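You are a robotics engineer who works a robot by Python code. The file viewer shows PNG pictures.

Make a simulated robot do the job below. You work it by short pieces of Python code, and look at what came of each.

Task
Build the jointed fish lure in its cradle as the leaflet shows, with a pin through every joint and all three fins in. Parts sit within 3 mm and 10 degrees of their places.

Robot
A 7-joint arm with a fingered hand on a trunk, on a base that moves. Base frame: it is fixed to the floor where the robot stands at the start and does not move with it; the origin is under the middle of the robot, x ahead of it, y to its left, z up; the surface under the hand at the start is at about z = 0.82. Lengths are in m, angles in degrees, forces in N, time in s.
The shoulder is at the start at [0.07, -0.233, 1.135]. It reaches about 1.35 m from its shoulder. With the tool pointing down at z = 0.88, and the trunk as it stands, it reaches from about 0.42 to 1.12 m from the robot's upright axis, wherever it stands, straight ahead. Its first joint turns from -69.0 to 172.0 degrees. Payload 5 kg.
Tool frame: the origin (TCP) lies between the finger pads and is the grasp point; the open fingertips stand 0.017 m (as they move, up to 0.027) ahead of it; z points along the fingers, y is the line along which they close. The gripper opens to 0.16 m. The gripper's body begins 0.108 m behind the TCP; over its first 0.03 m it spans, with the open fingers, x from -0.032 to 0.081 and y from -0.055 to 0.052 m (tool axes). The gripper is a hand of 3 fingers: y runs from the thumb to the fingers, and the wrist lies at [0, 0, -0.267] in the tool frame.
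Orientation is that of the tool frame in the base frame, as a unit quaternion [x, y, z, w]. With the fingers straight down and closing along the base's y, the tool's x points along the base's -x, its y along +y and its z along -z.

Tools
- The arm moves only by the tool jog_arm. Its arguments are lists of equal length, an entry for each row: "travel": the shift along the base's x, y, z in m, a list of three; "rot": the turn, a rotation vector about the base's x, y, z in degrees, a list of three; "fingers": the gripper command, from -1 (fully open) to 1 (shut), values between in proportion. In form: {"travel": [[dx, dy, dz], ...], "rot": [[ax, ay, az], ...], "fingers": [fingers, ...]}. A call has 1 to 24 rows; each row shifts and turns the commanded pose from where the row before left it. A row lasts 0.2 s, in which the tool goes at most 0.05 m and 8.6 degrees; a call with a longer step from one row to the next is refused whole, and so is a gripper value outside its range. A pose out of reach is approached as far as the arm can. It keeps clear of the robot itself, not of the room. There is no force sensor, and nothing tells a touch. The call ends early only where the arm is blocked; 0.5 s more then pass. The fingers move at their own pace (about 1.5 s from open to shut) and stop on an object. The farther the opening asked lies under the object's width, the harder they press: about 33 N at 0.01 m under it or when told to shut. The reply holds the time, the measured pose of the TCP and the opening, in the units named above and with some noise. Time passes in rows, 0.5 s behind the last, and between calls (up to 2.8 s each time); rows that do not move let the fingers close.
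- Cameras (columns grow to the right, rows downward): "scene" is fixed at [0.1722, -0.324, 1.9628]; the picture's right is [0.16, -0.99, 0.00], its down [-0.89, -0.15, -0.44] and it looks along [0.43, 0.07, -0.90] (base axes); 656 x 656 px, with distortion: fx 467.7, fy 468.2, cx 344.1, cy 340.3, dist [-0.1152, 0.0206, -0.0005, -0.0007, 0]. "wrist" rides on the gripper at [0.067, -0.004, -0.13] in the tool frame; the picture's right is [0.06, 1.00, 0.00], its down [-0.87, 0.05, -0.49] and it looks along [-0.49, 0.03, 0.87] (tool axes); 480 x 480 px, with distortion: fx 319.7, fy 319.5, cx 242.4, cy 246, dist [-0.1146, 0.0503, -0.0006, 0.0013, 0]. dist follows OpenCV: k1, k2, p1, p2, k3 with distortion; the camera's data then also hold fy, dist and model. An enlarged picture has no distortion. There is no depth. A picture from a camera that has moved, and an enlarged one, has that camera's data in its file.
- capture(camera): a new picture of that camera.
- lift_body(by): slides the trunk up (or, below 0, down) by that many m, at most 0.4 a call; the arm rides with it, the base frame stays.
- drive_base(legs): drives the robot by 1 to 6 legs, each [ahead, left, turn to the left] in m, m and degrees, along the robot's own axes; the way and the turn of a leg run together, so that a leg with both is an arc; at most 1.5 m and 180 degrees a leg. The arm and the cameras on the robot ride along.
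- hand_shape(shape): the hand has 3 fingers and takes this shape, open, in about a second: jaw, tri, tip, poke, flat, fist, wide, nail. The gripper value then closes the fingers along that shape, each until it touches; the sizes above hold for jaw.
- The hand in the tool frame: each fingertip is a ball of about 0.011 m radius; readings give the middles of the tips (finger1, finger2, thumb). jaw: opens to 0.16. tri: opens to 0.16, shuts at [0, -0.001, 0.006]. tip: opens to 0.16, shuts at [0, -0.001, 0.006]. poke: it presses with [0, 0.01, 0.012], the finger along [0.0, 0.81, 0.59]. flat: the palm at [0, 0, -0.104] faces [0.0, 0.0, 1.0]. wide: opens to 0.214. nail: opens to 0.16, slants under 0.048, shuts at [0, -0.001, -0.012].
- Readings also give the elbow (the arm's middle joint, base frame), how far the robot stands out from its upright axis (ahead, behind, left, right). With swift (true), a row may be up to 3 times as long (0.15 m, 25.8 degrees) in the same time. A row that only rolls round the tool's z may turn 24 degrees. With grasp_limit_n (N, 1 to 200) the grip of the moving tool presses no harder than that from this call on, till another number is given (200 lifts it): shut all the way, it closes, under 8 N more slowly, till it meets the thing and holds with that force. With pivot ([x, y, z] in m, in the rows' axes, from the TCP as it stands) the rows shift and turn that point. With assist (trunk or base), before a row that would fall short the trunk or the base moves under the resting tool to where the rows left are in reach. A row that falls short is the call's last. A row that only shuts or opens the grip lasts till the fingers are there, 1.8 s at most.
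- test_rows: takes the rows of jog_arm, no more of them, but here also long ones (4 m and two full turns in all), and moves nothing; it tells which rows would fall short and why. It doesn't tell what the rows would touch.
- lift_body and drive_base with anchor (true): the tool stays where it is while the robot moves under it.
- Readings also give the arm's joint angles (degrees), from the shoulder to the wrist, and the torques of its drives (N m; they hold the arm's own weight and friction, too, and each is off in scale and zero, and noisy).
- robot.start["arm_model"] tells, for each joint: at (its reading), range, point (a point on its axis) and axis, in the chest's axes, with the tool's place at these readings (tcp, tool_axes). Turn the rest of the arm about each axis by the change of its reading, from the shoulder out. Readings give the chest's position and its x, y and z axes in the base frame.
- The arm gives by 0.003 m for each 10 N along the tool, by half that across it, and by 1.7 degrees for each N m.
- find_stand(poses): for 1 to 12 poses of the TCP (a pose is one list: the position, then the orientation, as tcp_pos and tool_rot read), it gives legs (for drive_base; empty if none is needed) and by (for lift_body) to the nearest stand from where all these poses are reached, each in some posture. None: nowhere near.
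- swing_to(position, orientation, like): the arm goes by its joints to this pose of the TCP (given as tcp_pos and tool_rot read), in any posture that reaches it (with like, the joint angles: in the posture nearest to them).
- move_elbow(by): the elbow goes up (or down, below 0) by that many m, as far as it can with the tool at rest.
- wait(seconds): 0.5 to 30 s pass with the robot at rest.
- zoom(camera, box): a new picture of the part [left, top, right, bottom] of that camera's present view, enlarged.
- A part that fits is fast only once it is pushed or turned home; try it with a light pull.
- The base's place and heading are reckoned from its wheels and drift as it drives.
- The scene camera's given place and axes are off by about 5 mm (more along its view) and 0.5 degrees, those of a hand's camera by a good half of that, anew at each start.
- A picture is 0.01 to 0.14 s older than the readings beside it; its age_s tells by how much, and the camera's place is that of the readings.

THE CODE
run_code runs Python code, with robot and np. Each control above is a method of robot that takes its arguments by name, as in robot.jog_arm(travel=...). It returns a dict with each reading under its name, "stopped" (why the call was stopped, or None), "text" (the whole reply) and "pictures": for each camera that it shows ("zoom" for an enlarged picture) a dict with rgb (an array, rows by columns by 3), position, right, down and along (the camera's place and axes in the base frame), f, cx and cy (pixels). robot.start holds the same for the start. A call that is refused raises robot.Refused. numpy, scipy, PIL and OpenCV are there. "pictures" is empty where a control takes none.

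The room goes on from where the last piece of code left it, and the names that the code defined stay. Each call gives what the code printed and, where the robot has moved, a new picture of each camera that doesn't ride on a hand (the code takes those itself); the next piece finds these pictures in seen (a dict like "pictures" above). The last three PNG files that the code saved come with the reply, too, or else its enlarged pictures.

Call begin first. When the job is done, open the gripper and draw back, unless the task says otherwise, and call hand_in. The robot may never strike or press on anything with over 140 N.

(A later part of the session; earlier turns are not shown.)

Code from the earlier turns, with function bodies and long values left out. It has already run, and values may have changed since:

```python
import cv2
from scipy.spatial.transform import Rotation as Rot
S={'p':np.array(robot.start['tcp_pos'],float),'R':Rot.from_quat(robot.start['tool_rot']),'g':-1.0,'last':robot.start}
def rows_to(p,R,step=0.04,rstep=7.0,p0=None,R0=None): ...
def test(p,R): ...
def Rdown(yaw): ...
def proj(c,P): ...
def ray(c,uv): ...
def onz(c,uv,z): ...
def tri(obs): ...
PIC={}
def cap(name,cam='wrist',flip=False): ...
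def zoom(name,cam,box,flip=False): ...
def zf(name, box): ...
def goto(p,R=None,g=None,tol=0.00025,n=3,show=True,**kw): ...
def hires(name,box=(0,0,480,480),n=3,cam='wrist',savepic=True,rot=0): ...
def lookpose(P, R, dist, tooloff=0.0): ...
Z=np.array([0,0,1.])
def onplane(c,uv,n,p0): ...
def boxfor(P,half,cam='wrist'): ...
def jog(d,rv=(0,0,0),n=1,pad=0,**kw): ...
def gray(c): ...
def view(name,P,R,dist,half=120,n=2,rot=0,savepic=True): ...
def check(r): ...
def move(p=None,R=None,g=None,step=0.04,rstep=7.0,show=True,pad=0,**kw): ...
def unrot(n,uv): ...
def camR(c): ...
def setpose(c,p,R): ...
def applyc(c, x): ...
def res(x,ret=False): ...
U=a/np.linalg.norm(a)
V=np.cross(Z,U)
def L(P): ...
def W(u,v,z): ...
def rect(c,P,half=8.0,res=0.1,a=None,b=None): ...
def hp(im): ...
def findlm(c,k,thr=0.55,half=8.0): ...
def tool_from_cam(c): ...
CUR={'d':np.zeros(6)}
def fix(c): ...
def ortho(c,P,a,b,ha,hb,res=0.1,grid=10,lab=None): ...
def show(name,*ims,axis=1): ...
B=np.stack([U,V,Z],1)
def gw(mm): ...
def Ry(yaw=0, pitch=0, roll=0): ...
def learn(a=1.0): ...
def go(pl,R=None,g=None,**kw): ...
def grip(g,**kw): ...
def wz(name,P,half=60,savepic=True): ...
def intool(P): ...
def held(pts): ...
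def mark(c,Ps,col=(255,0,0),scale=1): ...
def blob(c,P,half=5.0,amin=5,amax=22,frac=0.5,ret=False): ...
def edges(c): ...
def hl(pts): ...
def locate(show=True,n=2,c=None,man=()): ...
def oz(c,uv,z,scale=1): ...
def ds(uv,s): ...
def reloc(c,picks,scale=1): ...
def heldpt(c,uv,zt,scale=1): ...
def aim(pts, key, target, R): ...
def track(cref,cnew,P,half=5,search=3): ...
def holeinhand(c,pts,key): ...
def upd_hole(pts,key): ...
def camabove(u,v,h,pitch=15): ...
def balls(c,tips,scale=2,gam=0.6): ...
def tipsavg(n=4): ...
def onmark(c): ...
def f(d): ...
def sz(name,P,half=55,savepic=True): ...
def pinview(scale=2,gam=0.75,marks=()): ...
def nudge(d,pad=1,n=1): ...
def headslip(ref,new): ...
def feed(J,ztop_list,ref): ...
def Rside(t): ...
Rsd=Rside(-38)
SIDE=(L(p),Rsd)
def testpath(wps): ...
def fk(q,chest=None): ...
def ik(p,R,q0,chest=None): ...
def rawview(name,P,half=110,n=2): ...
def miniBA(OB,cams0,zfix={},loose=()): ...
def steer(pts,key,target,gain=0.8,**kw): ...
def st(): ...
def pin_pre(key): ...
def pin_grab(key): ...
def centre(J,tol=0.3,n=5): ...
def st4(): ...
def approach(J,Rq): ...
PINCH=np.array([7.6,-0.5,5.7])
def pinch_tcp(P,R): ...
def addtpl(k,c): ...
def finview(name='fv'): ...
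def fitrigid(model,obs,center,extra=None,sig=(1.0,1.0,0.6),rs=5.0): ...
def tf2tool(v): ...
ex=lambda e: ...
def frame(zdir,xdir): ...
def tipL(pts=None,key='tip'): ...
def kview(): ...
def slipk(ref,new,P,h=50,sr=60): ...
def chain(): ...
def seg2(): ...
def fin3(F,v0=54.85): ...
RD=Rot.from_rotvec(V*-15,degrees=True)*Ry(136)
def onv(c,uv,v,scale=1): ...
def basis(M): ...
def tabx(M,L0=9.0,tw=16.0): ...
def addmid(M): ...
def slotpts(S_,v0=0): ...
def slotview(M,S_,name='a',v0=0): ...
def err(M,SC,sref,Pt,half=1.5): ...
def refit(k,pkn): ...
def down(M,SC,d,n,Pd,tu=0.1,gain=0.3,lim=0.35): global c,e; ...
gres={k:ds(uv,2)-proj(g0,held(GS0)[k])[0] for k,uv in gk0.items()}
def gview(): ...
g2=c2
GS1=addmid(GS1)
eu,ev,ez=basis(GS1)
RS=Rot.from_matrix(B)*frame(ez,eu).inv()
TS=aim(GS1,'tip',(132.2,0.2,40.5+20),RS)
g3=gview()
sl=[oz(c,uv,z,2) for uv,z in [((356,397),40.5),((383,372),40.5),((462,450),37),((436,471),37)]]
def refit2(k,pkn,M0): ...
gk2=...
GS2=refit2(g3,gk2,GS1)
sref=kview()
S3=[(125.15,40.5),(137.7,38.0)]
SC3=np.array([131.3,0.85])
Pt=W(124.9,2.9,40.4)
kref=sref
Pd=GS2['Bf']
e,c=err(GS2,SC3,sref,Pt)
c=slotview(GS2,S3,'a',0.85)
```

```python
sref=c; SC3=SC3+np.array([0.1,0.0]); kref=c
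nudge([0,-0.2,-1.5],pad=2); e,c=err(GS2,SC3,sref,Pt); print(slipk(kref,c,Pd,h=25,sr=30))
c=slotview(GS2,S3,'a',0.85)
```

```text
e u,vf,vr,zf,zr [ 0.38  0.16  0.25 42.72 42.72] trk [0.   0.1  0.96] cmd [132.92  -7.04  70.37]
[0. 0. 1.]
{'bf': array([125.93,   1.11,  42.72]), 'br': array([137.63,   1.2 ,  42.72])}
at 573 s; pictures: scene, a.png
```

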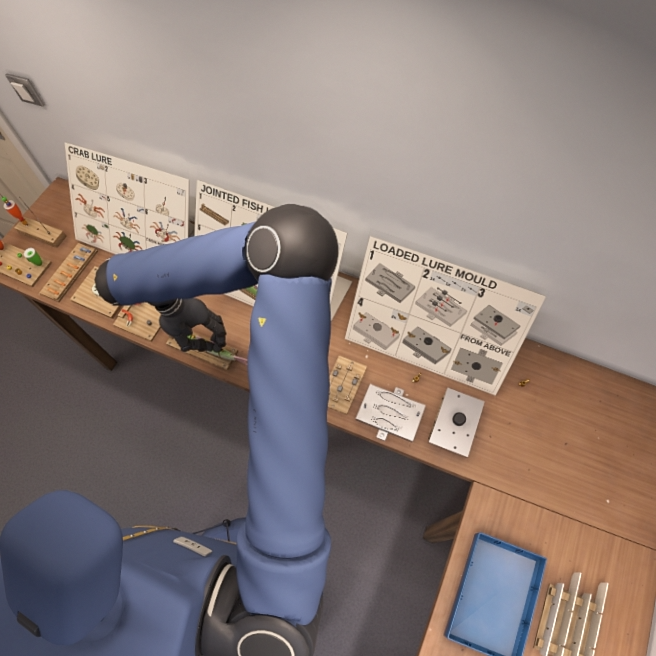

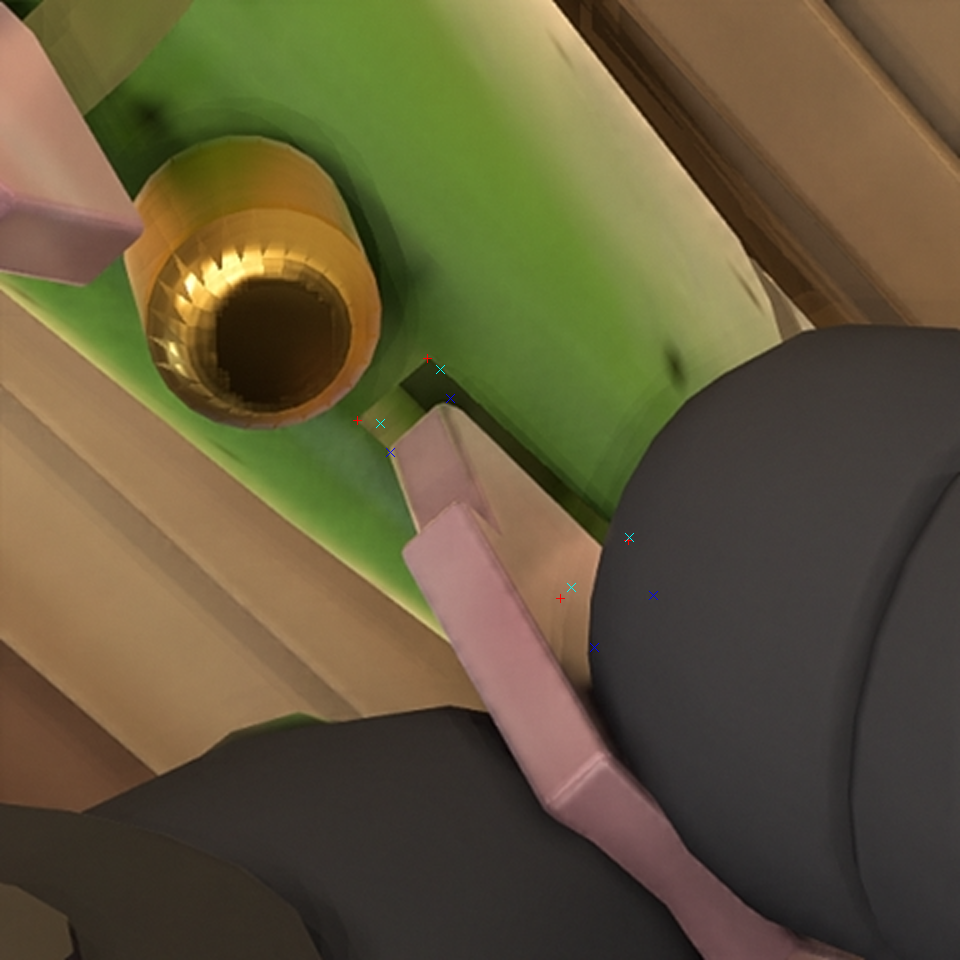

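```python
for i in range(3):
    nudge([0,-0.3*e[1],-1.0],pad=2); e,c=err(GS2,SC3,sref,Pt); s=slipk(kref,c,Pd,h=25,sr=30); print(s)
    if np.hypot(s[0],s[1])>0.2 or (abs(e[1])>0.3 and e[3]>40.3): break
c=slotview(GS2,S3,'a',0.85)
```

```text
e u,vf,vr,zf,zr [ 0.62 -0.03  0.07 41.52 41.51] trk [ 0.   -0.    0.89] cmd [132.92  -7.08  69.37]
[0. 0. 1.]
e u,vf,vr,zf,zr [ 0.71 -0.23 -0.14 40.45 40.45] trk [0.   0.1  0.74] cmd [132.92  -7.07  68.37]
[0. 0. 1.]
e u,vf,vr,zf,zr [ 0.83 -0.27 -0.16 38.94 38.96] trk [-0.2   0.8   0.51] cmd [132.92  -7.01  67.37]
[0. 0. 1.]
{'bf': array([126.18,   1.38,  38.94]), 'br': array([137.88,   1.49,  38.96])}
at 575 s; pictures: scene, a.png
```

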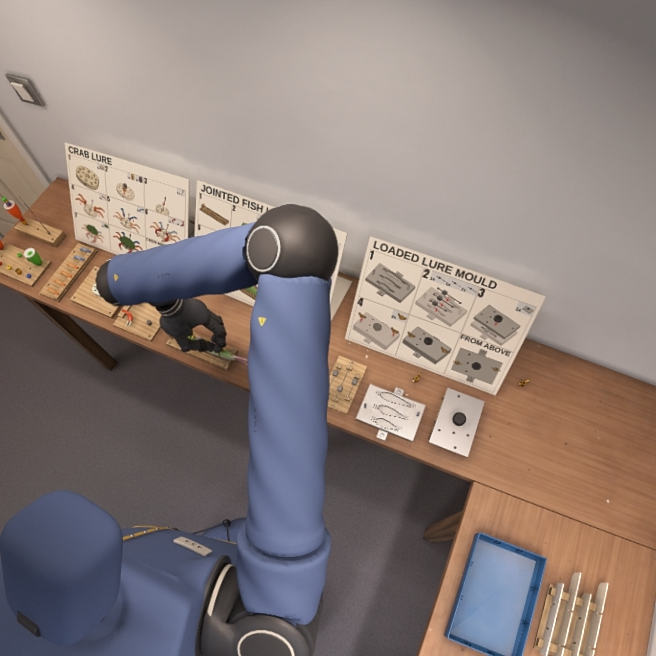

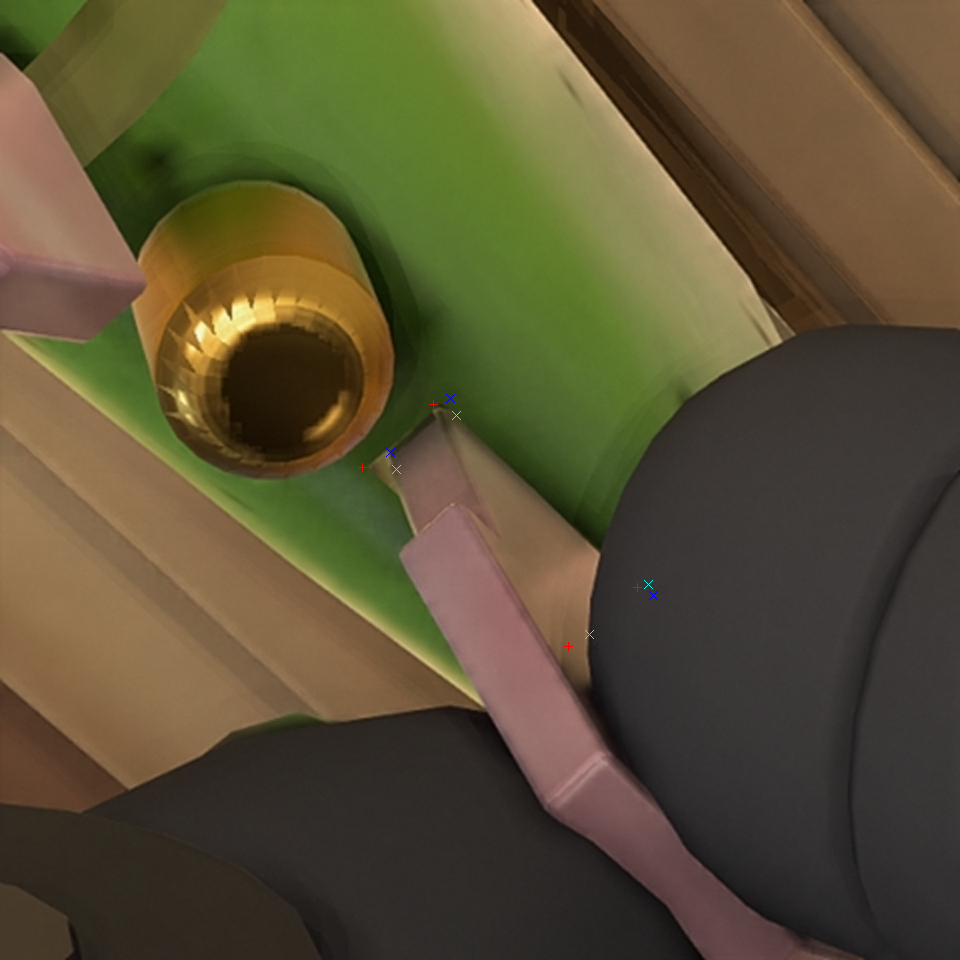

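```python
def errl(M,SC):
    locate(show=False); c=kview(); H={k:L(v) for k,v in held(M).items()}
    e=np.array([H['tip'][0]-SC[0],H['bf'][1]-SC[1],H['br'][1]-SC[1],H['bf'][2],H['br'][2]]); print('e',e.round(2),'cmd',L(S['p']).round(2),[k for k,o in CUR['ob']]); return e,c
nudge([-0.6,-0.25,-0.2],pad=2); e,c=errl(GS2,SC3); print(slipk(kref,c,Pd,h=25,sr=30))
for i in range(3):
    nudge([np.clip(-0.4*e[0],-.3,.3),np.clip(-0.3*e[1],-.3,.3),-1.0],pad=2); e,c=errl(GS2,SC3); s=slipk(kref,c,Pd,h=25,sr=30); print(s)
    if np.hypot(s[0],s[1])>0.25: break
c=slotview(GS2,S3,'a',0.85)
```

```text
e [-0.34 -0.06  0.04 39.2  39.21] cmd [132.32  -7.26  67.17] ['sTF', 'kHF']
[ 0.   -0.07  1.  ]
e [-0.33 -0.07  0.02 38.31 38.31] cmd [132.46  -7.24  66.17] ['sTF', 'kHF']
[0. 0. 1.]
e [-0.25 -0.18 -0.09 37.28 37.28] cmd [132.59  -7.22  65.17] ['sTF', 'kHF']
[0. 0. 1.]
e [-0.37  0.39  0.49 35.82 35.83] cmd [132.7   -7.16  64.17] ['sTF', 'kHF']
[ 0.   -0.07  1.  ]
{'bf': array([125.18,   1.24,  35.82]), 'br': array([136.88,   1.34,  35.83])}
at 578 s; pictures: scene, a.png
```

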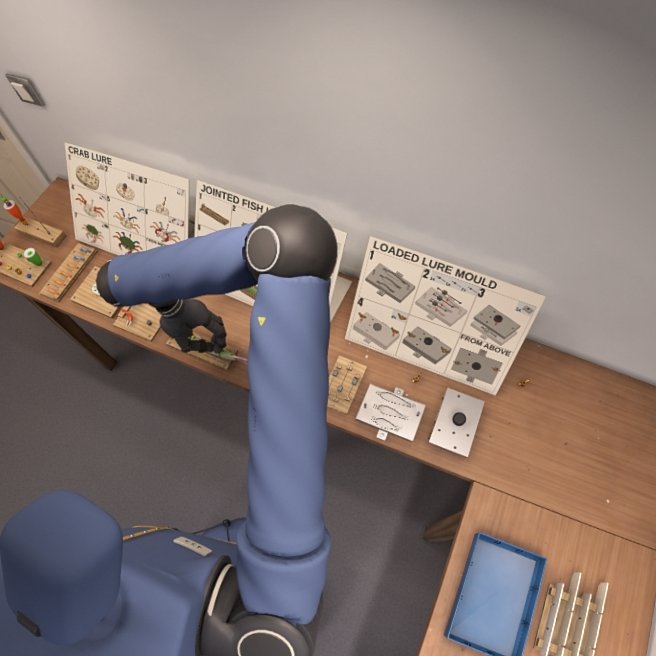

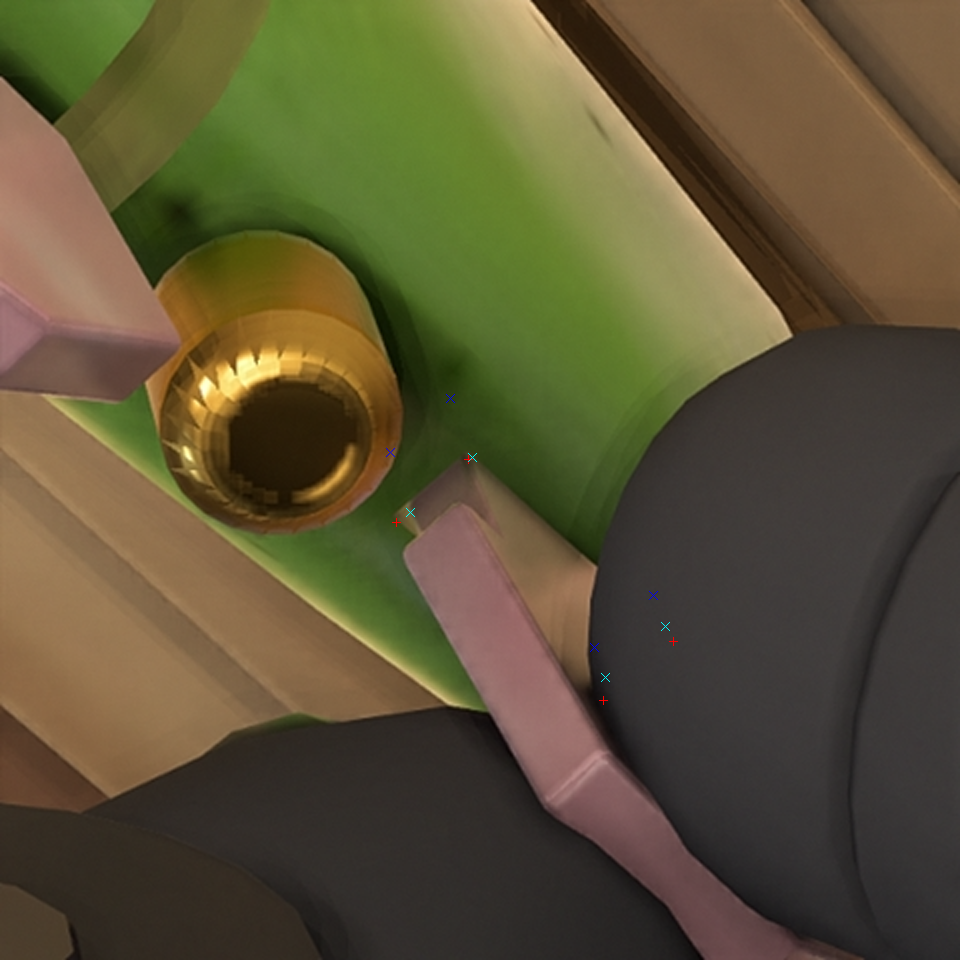

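```python
SCn=np.array([131.8,0.4]); ims=[]
for i in range(8):
    nudge([np.clip(-0.3*(e[0]+SC3[0]-SCn[0]) if i==0 else -0.3*e[0],-.25,.25),np.clip(-0.3*(e[1]+SC3[1]-SCn[1]) if i==0 else -0.3*e[1],-.25,.25),-1.0],pad=2); e,c=errl(GS2,SCn); s=slipk(kref,c,Pd,h=25,sr=30); print(s); ims.append(c['rgb'])
    if np.hypot(s[0],s[1])>0.4: break
show('b',*ims[-4:])
c=slotview(GS2,S3,'a',0.4)
```

```text
e [-0.6   0.66  0.76 34.83 34.84] cmd [132.92  -7.41  63.17] ['sTF', 'kHF']
[0. 0. 1.]
e [-0.28 -0.24 -0.14 34.28 34.3 ] cmd [133.1   -7.61  62.17] ['sTF', 'kHF']
[0. 0. 1.]
e [-0.28 -0.    0.1  32.74 32.74] cmd [133.19  -7.54  61.17] ['sTF', 'kHF']
[0. 0. 1.]
e [-0.07 -0.19 -0.09 31.43 31.45] cmd [133.27  -7.54  60.17] ['sTF', 'kHF']
[0. 0. 1.]
e [-0.49  0.6   0.69 30.74 30.76] cmd [133.3   -7.48  59.17] ['sTF', 'kHF']
[0.07 0.07 0.99]
e [-0.45  0.34  0.44 30.24 30.25] cmd [133.44  -7.66  58.17] ['sTF', 'kHF']
[0.27 0.34 0.99]
{'bf': array([125.5 ,   0.74,  30.24]), 'br': array([137.2 ,   0.84,  30.25])}
at 582 s; pictures: scene, b.png, a.png
```

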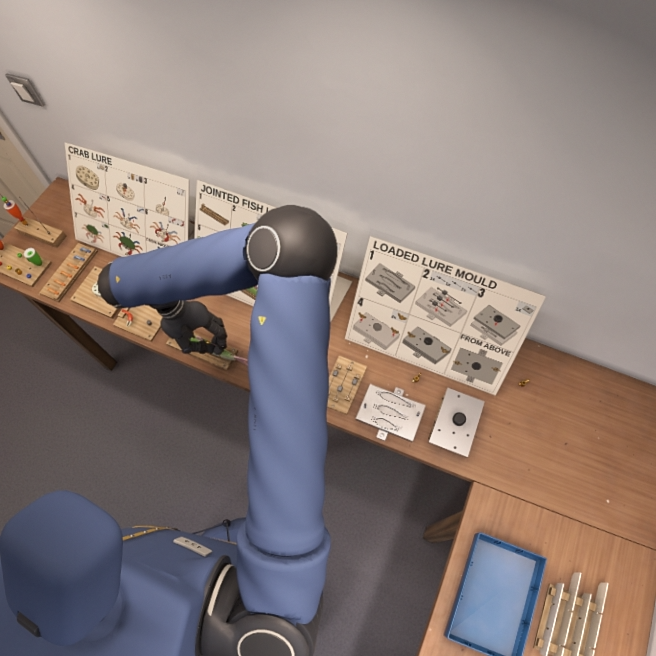

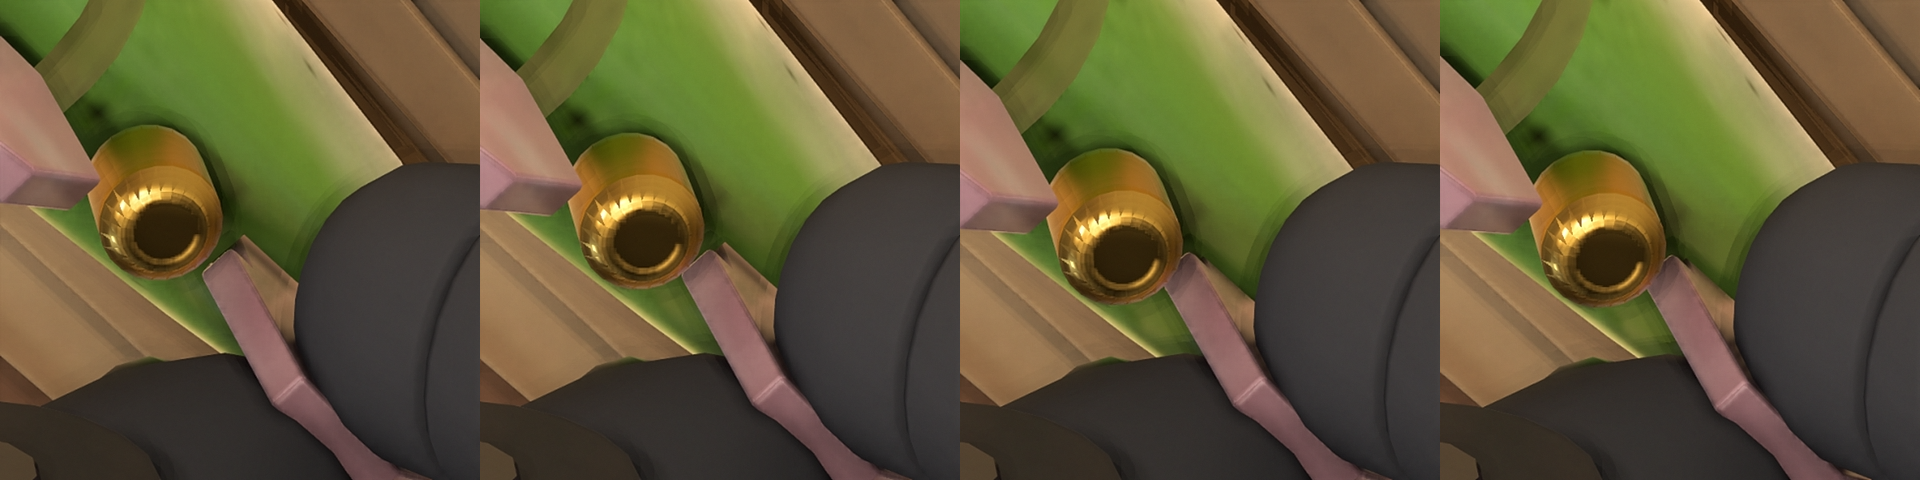

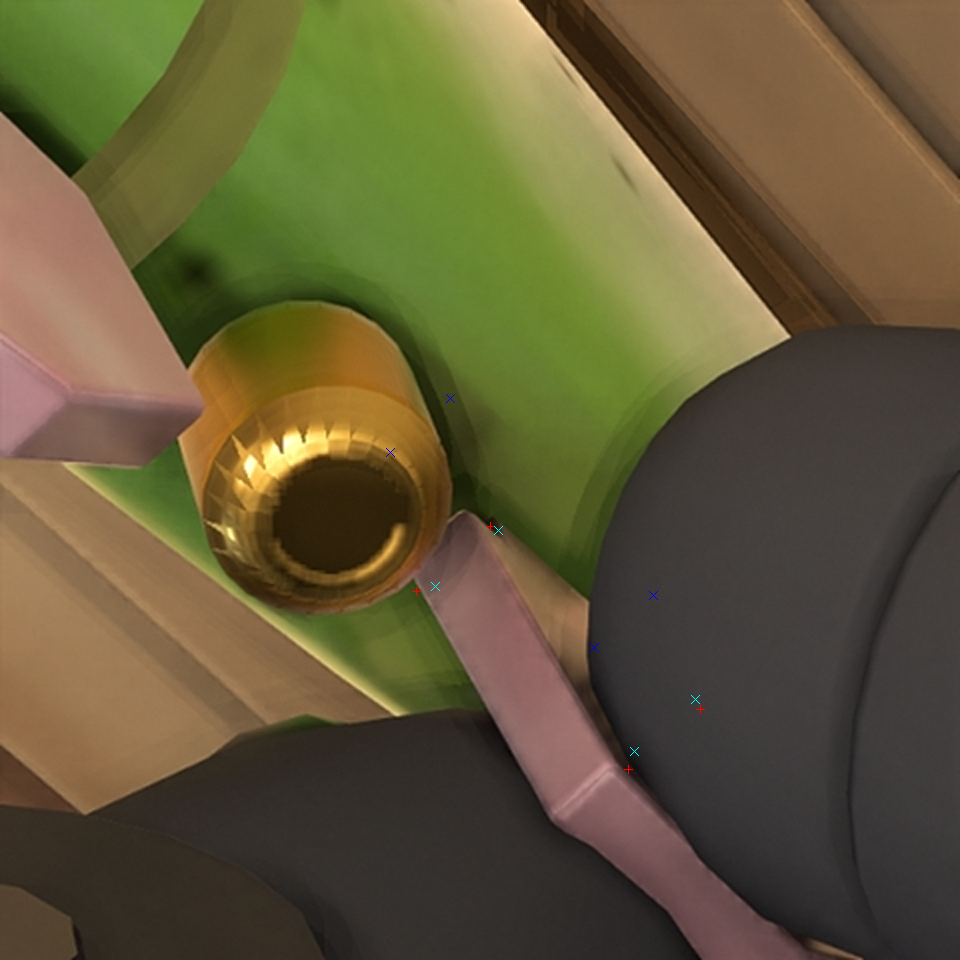

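```python
ims=[c['rgb']]
nudge([0,0,-0.8],pad=2); e,c=errl(GS2,SCn); print(slipk(kref,c,Pd,h=25,sr=30)); ims.append(c['rgb'])
nudge([0,0,0.8],pad=1)
grip(gw(12)); locate(); ims.append(kview()['rgb'])
nudge([0,0,10],n=3); locate()
nudge([0,0,25],n=3); locate()
show('a',*ims)
c=wz('a',W(135,0,45),90,False)
show('b',mark(c,[W(u,0,z) for u,z in [(74.1,54.5),(115.9,51.7),(155.9,42.3)]],scale=2))
```

```text
e [ 0.48  0.49  0.59 29.73 29.74] cmd [133.44  -7.66  57.37] ['sTF', 'kHF']
[0.2  0.54 0.99]
w 0.011 [[15.4, 16.1, 6.7], [-15.3, 15.9, 6.3], [0.0, -16.7, 5.5]]
loc [138.84  -4.25  56.74] read [137.5  -4.3  56.4] cmd [133.4  -7.7  58.2] rot [-15.6  -10.85 135.35] ['kHF'] 7 res 0.3
loc [138.17  -4.19  66.87] read [137.7  -5.2  65.9] cmd [133.4  -7.7  68.2] rot [-15.61 -10.72 135.3 ] ['sTF', 'kHF'] 8 res 2.8
loc [137.64  -3.91  92.38] read [137.3  -4.6  91. ] cmd [133.4  -7.7  93.2] rot [-15.49 -10.66 135.32] ['sTF', 'sTN', 'kHF'] 10 res 2.4
at 588 s; pictures: scene, a.png, b.png
```

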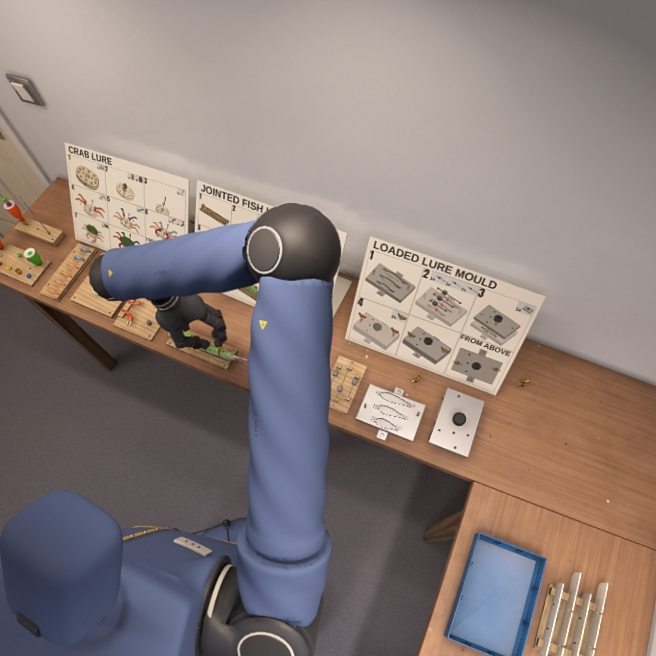

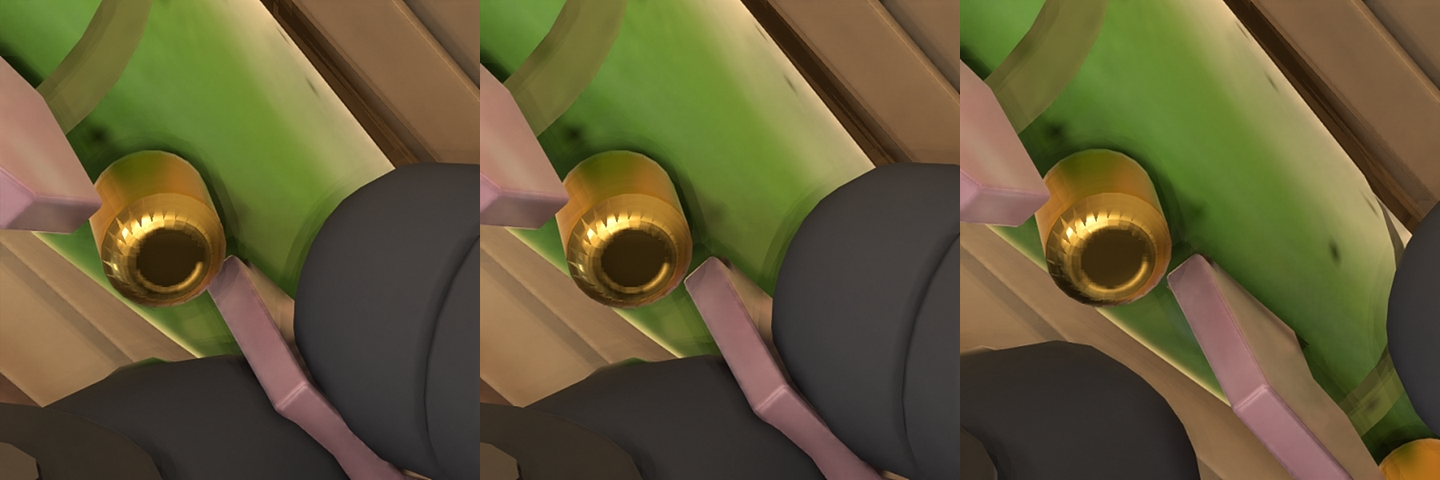

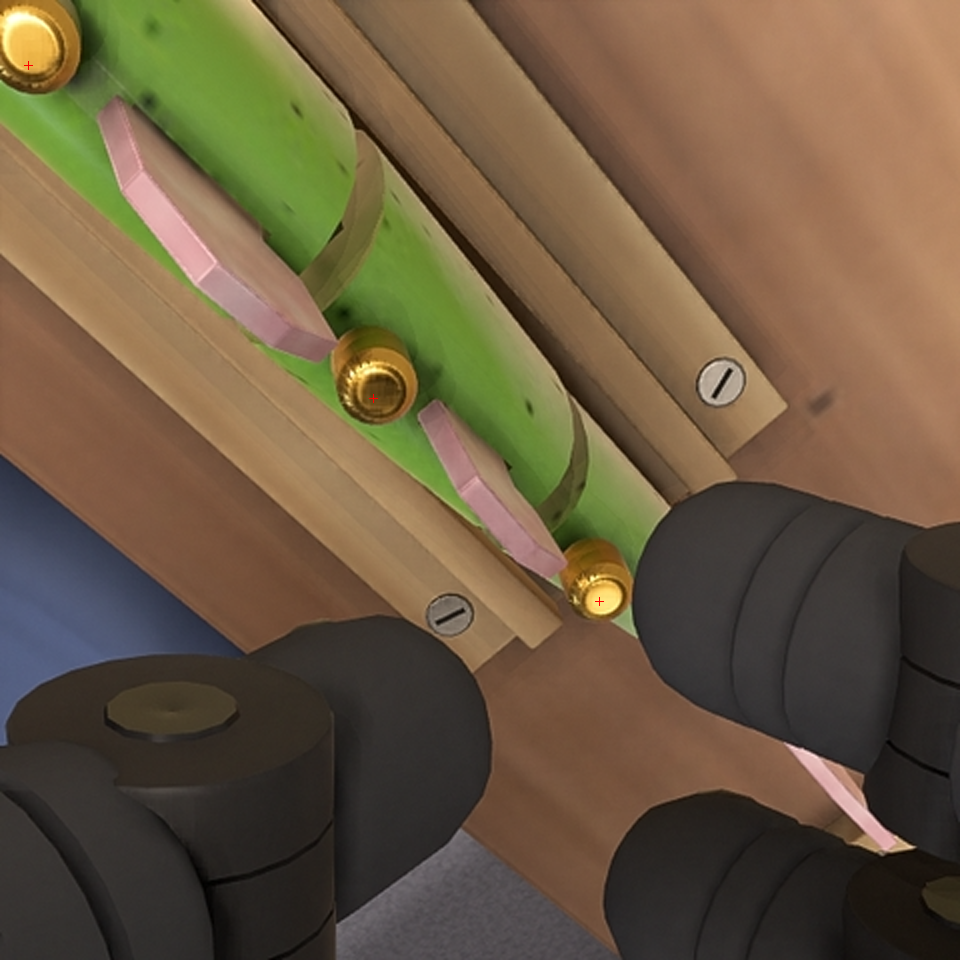

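```python
go((138,-5,135),RS,step=0.02)
grip(gw(130),grasp_limit_n=20)
for y in (90,45,0): go((138,0,135),Ry(y,-8))
p,R=camabove(180,0,245,-15); print(p); go(p,R); locate(); learn(0.7)
c=fix(hires('top1',box=(130,0,350,330),n=2,savepic=False))
im=ortho(c,W(170,0,33),U,V,65,22,res=0.1,grid=10)
show('a',im); show('b',PIC['_full']['rgb'])
```

```text
w 0.1297 [[15.1, 74.8, 5.9], [-15.2, 75.3, 7.2], [-0.1, -75.7, 6.0]]
[150.0824  -3.7573 103.164 ]
loc [150.04  -4.52 103.35] read [150.6  -5.3 103.9] cmd [145.6  -6.6 104.6] rot [  0.53 -14.76  -0.05] ['sHF', 'sHN', 'sTF', 'sTN', 'bN', 'xS', 'kHF', 'sp1'] 24 res 1.8
at 598 s; pictures: scene, a.png, b.png
```

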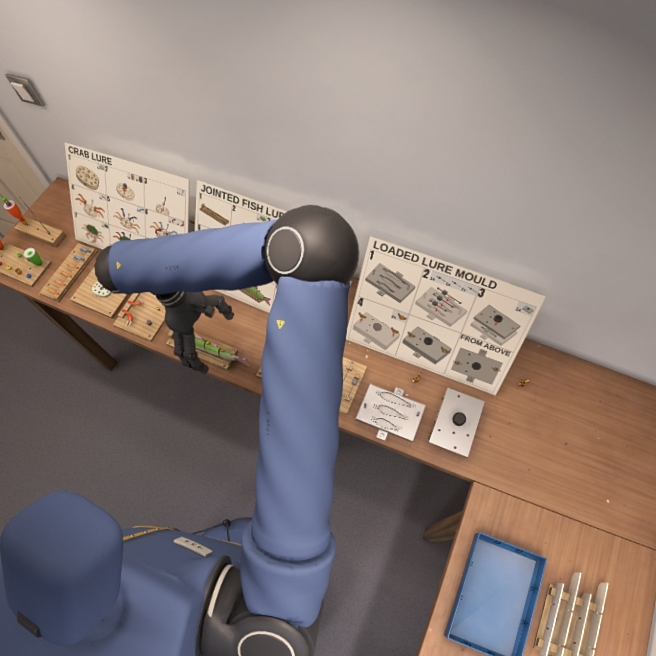

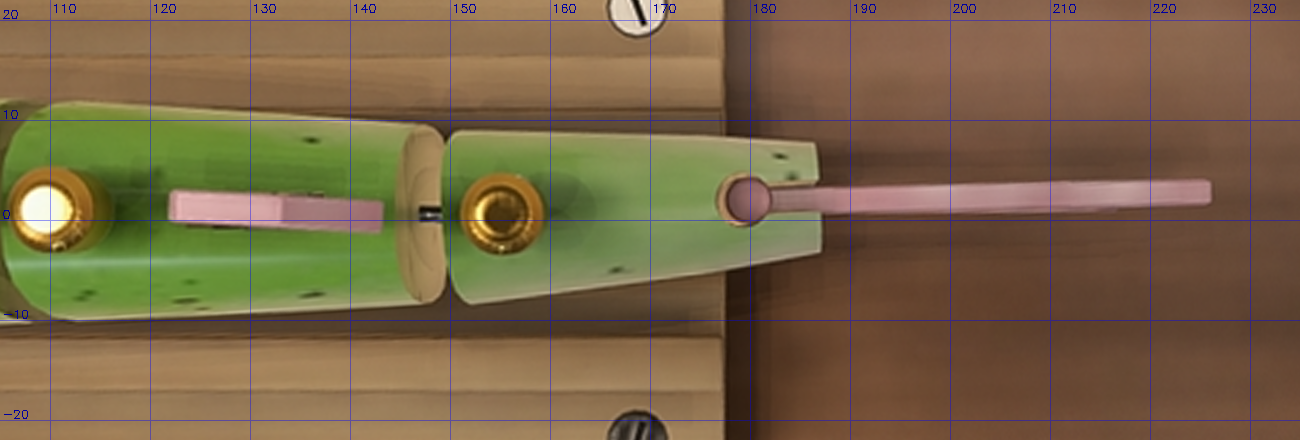

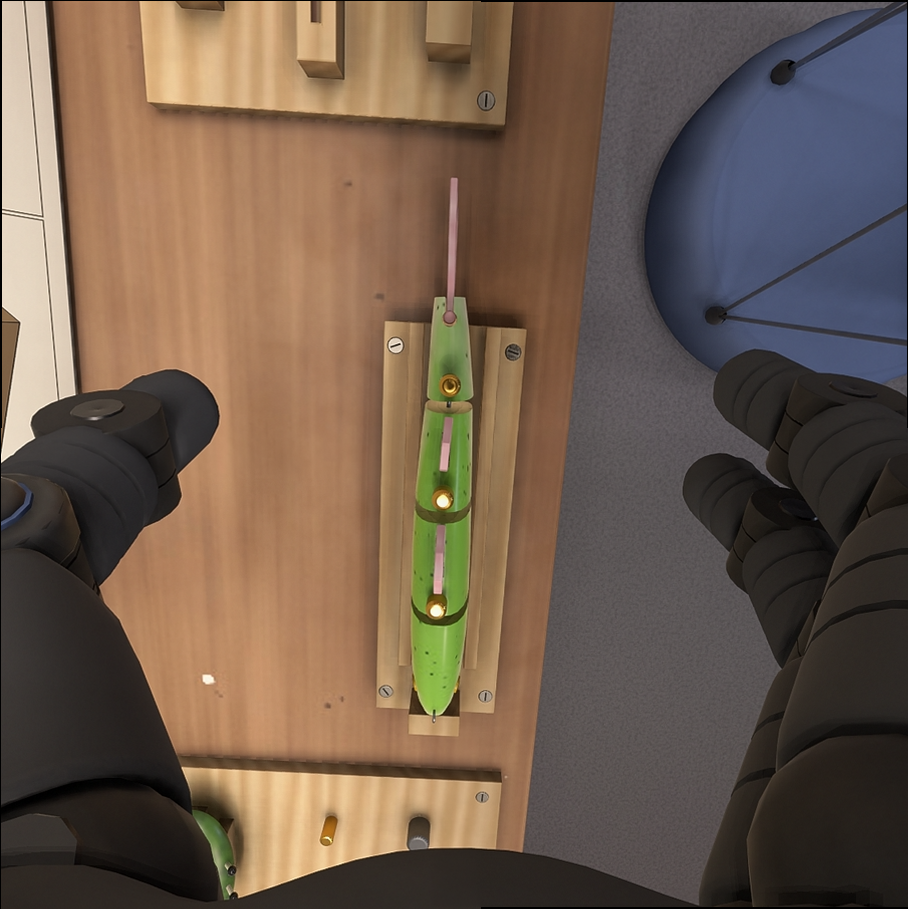

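```python
top1=PIC['top1']=c
print(SIDE)
go((140,-5,135),Ry(-45,-8))
go((130,-10,135),Ry(-90))
go(np.array(SIDE[0])+[25,0,12],Rsd); locate()
c=fix(hires('side1',box=(0,60,480,360),n=3,savepic=False)); PIC['side1']=c
im=ortho(c,W(115,0,33),U,Z,120,42,res=0.125,grid=10)
show('a',im); show('b',PIC['_full']['rgb'])
```

```text
(array([ 92.5617, -85.068 ,  69.1883]), Rotation.from_matrix(array([[-0.7686,  0.2207,  0.6005],
                            [ 0.1739,  0.9753, -0.1359],
                            [-0.6157, -0.    , -0.788 ]])))
loc [115.39 -85.5   80.98] read [115.9 -85.2  79.9] cmd [113.1 -87.3  82.5] rot [ 29.71  29.98 -86.47] ['sTN', 'hS'] 0 res 0.3
at 604 s; pictures: scene, a.png, b.png
```

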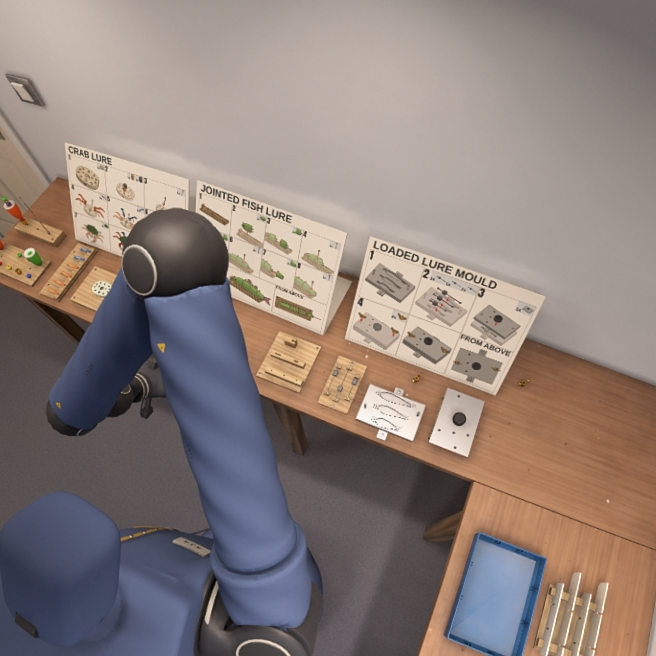

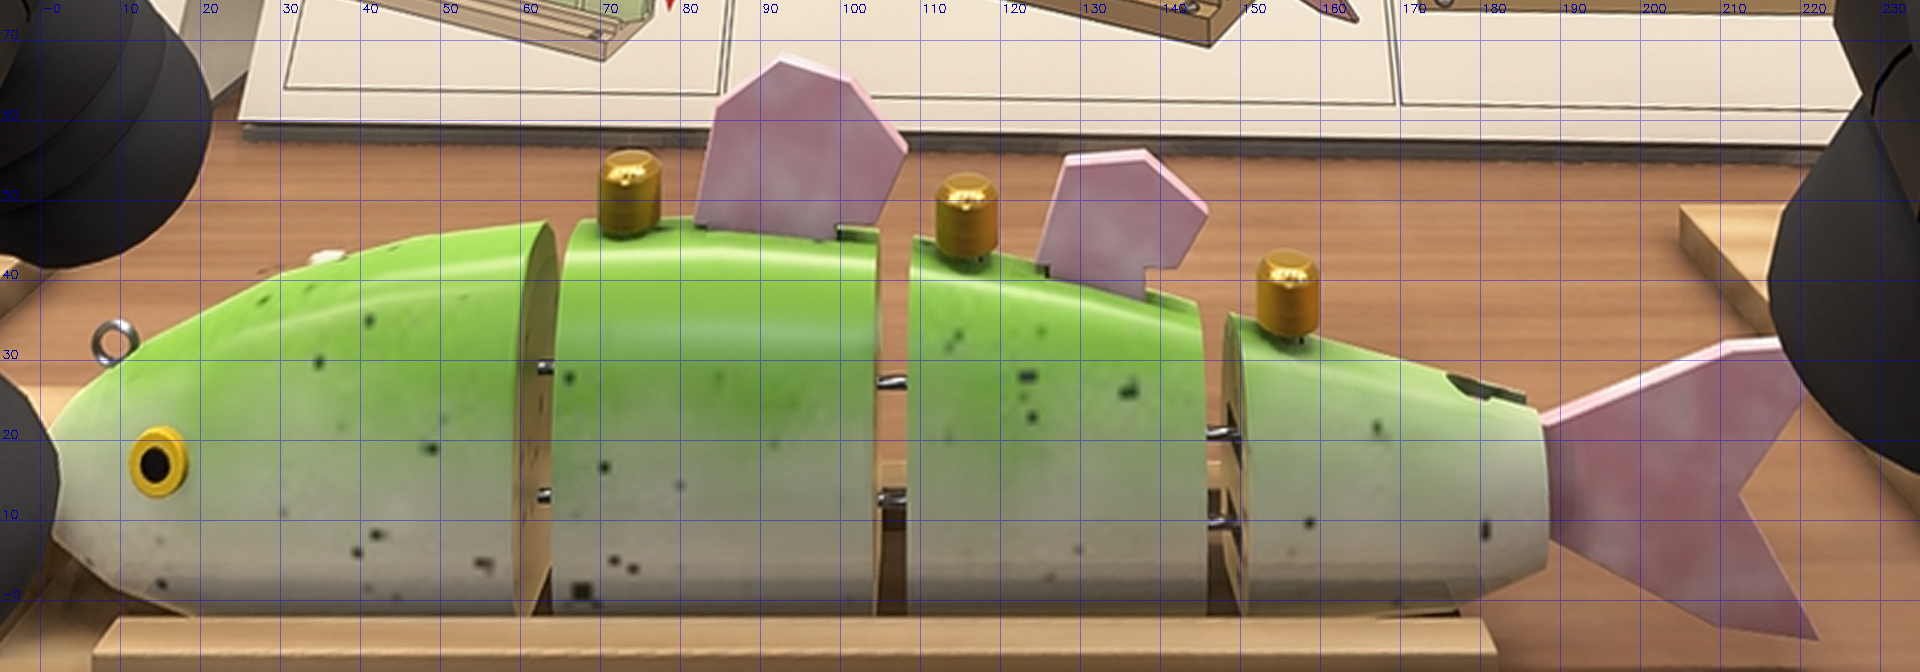

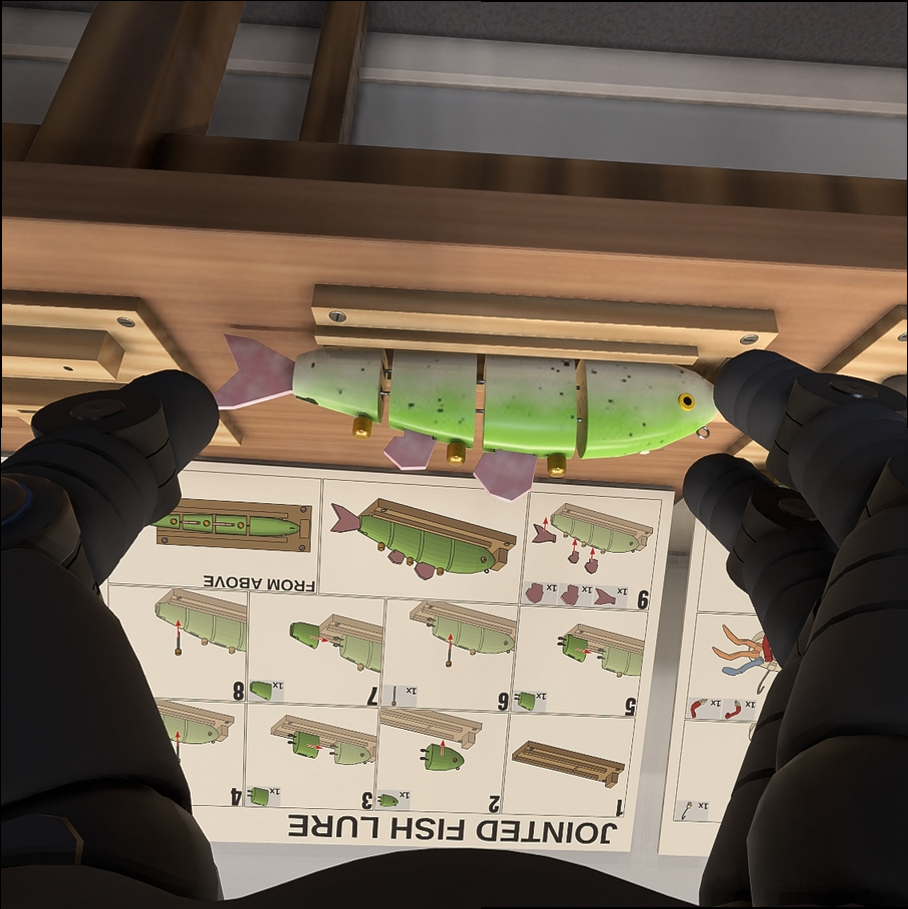

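```python
c1=robot.zoom(camera='wrist',box=[165,225,285,345])['pictures']['zoom']
c2=robot.zoom(camera='wrist',box=[195,195,305,305])['pictures']['zoom']
c3=robot.zoom(camera='wrist',box=[190,265,260,335])['pictures']['zoom']
show('a',cv2.resize(np.rot90(c1['rgb'],2),None,fx=2,fy=2,interpolation=cv2.INTER_CUBIC),cv2.resize(np.rot90(c2['rgb'],2),None,fx=2,fy=2,interpolation=cv2.INTER_CUBIC))
show('b',cv2.resize(np.rot90(c3['rgb'],2),None,fx=2,fy=2,interpolation=cv2.INTER_CUBIC))
```

```text
at 604 s; pictures: a.png, b.png
```

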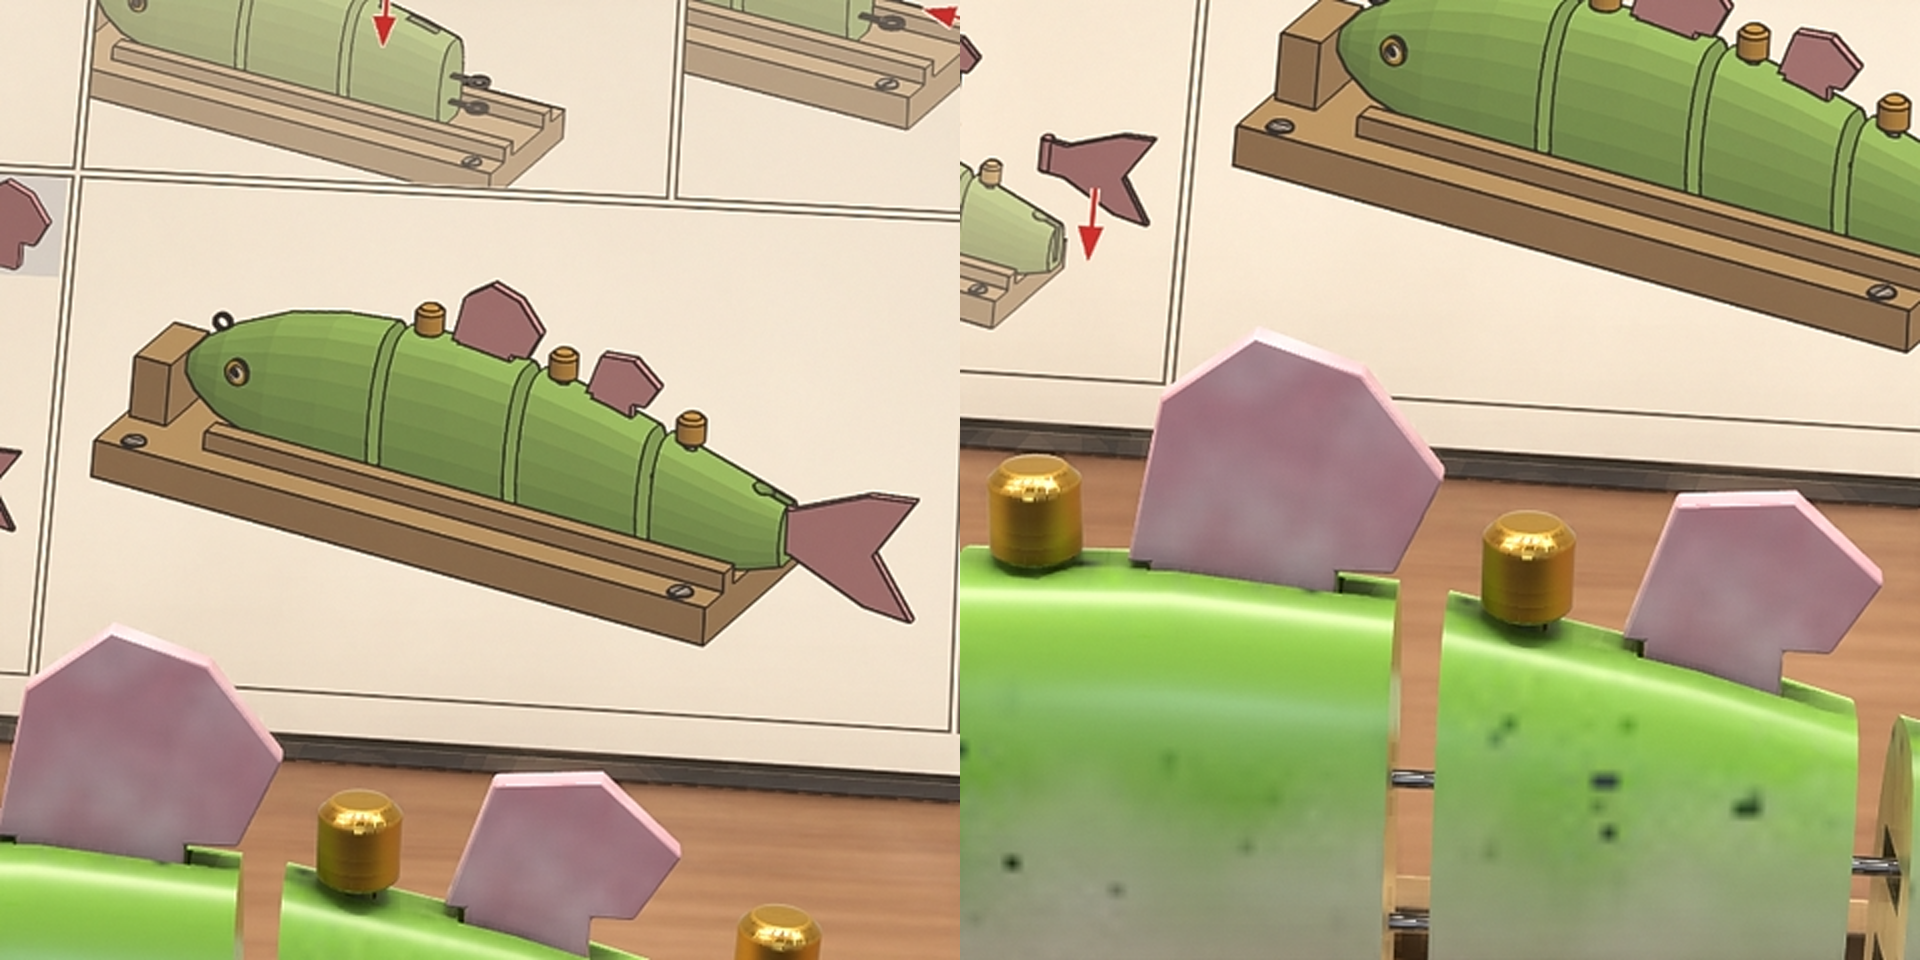

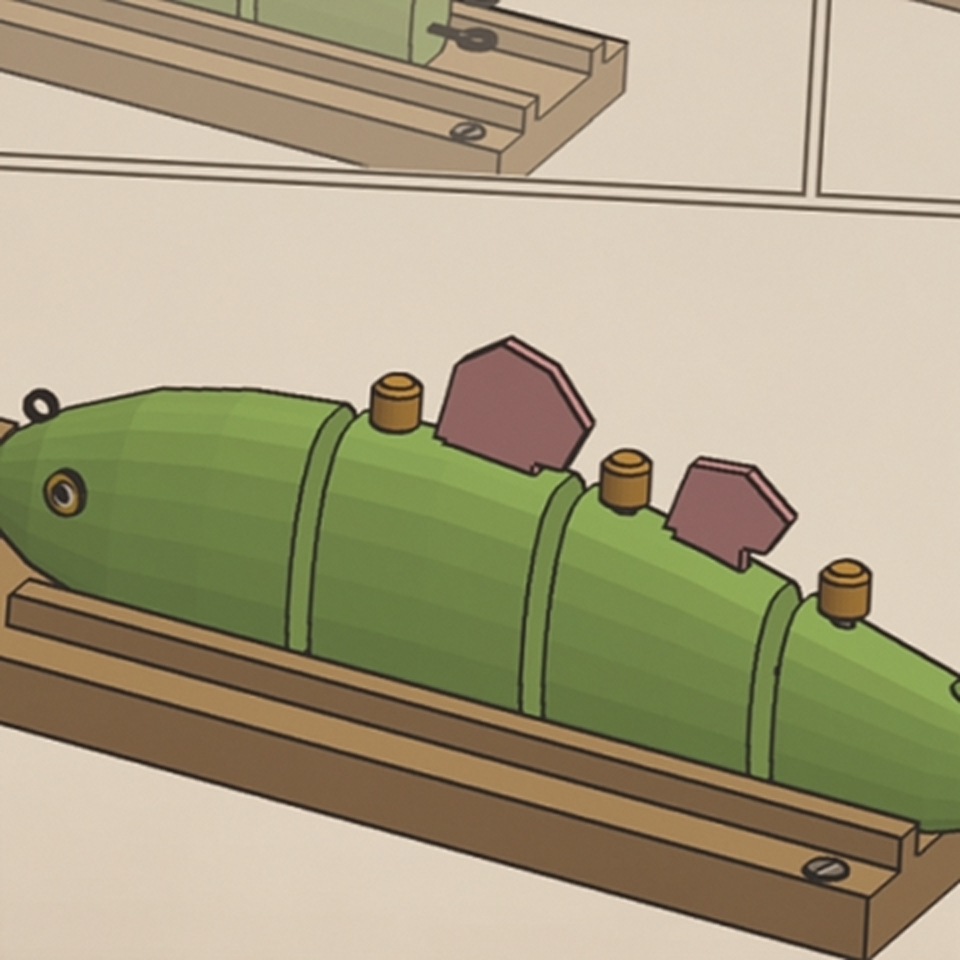

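```python
go((130,-10,135),Ry(-90),step=0.03)
go((160,-7,135),Ry(-45)); go((184.5,-6,120),Ry(0))
r=grip(gw(40)); TH=np.array(r['fingertips'][2])*1e3
go((184.5,-6,70),Ry(0),step=0.02); locate(); learn(0.8)
def th(): return L(CUR['p']+CUR['R'].apply(TH/1e3)).round(2)
print(th())
go((184.5,-6,45),Ry(0),step=0.015); locate(); learn(0.5); print(th())
c=wz('a',W(185,3,25),110,False)
show('a',ortho(c,W(185,0,26),U,V,45,25,res=0.1,grid=10)); show('b',PIC['_full']['rgb'])
```

```text
w 0.0409 [[14.4, 29.4, 5.8], [-15.0, 29.3, 6.2], [0.0, -31.9, 5.2]]
loc [183.57  -6.44  69.88] read [182.2  -6.5  69.2] cmd [180.   -8.3  71.3] rot [ 0.2   0.11 -0.13] ['sHF', 'sHN', 'sTF', 'sTN', 'bN', 'xS', 'kHF', 'sp1'] 22 res 2.0
[183.63  25.48  64.79]
loc [185.28  -5.85  44.49] read [184.1  -5.9  44. ] cmd [180.8  -7.9  46.4] rot [-0.34  0.05  0.38] ['sHF', 'sHN', 'sTN', 'bN', 'xS', 'sp1'] 22 res 1.8
[185.06  26.02  39.09]
at 614 s; pictures: scene, a.png, b.png
```

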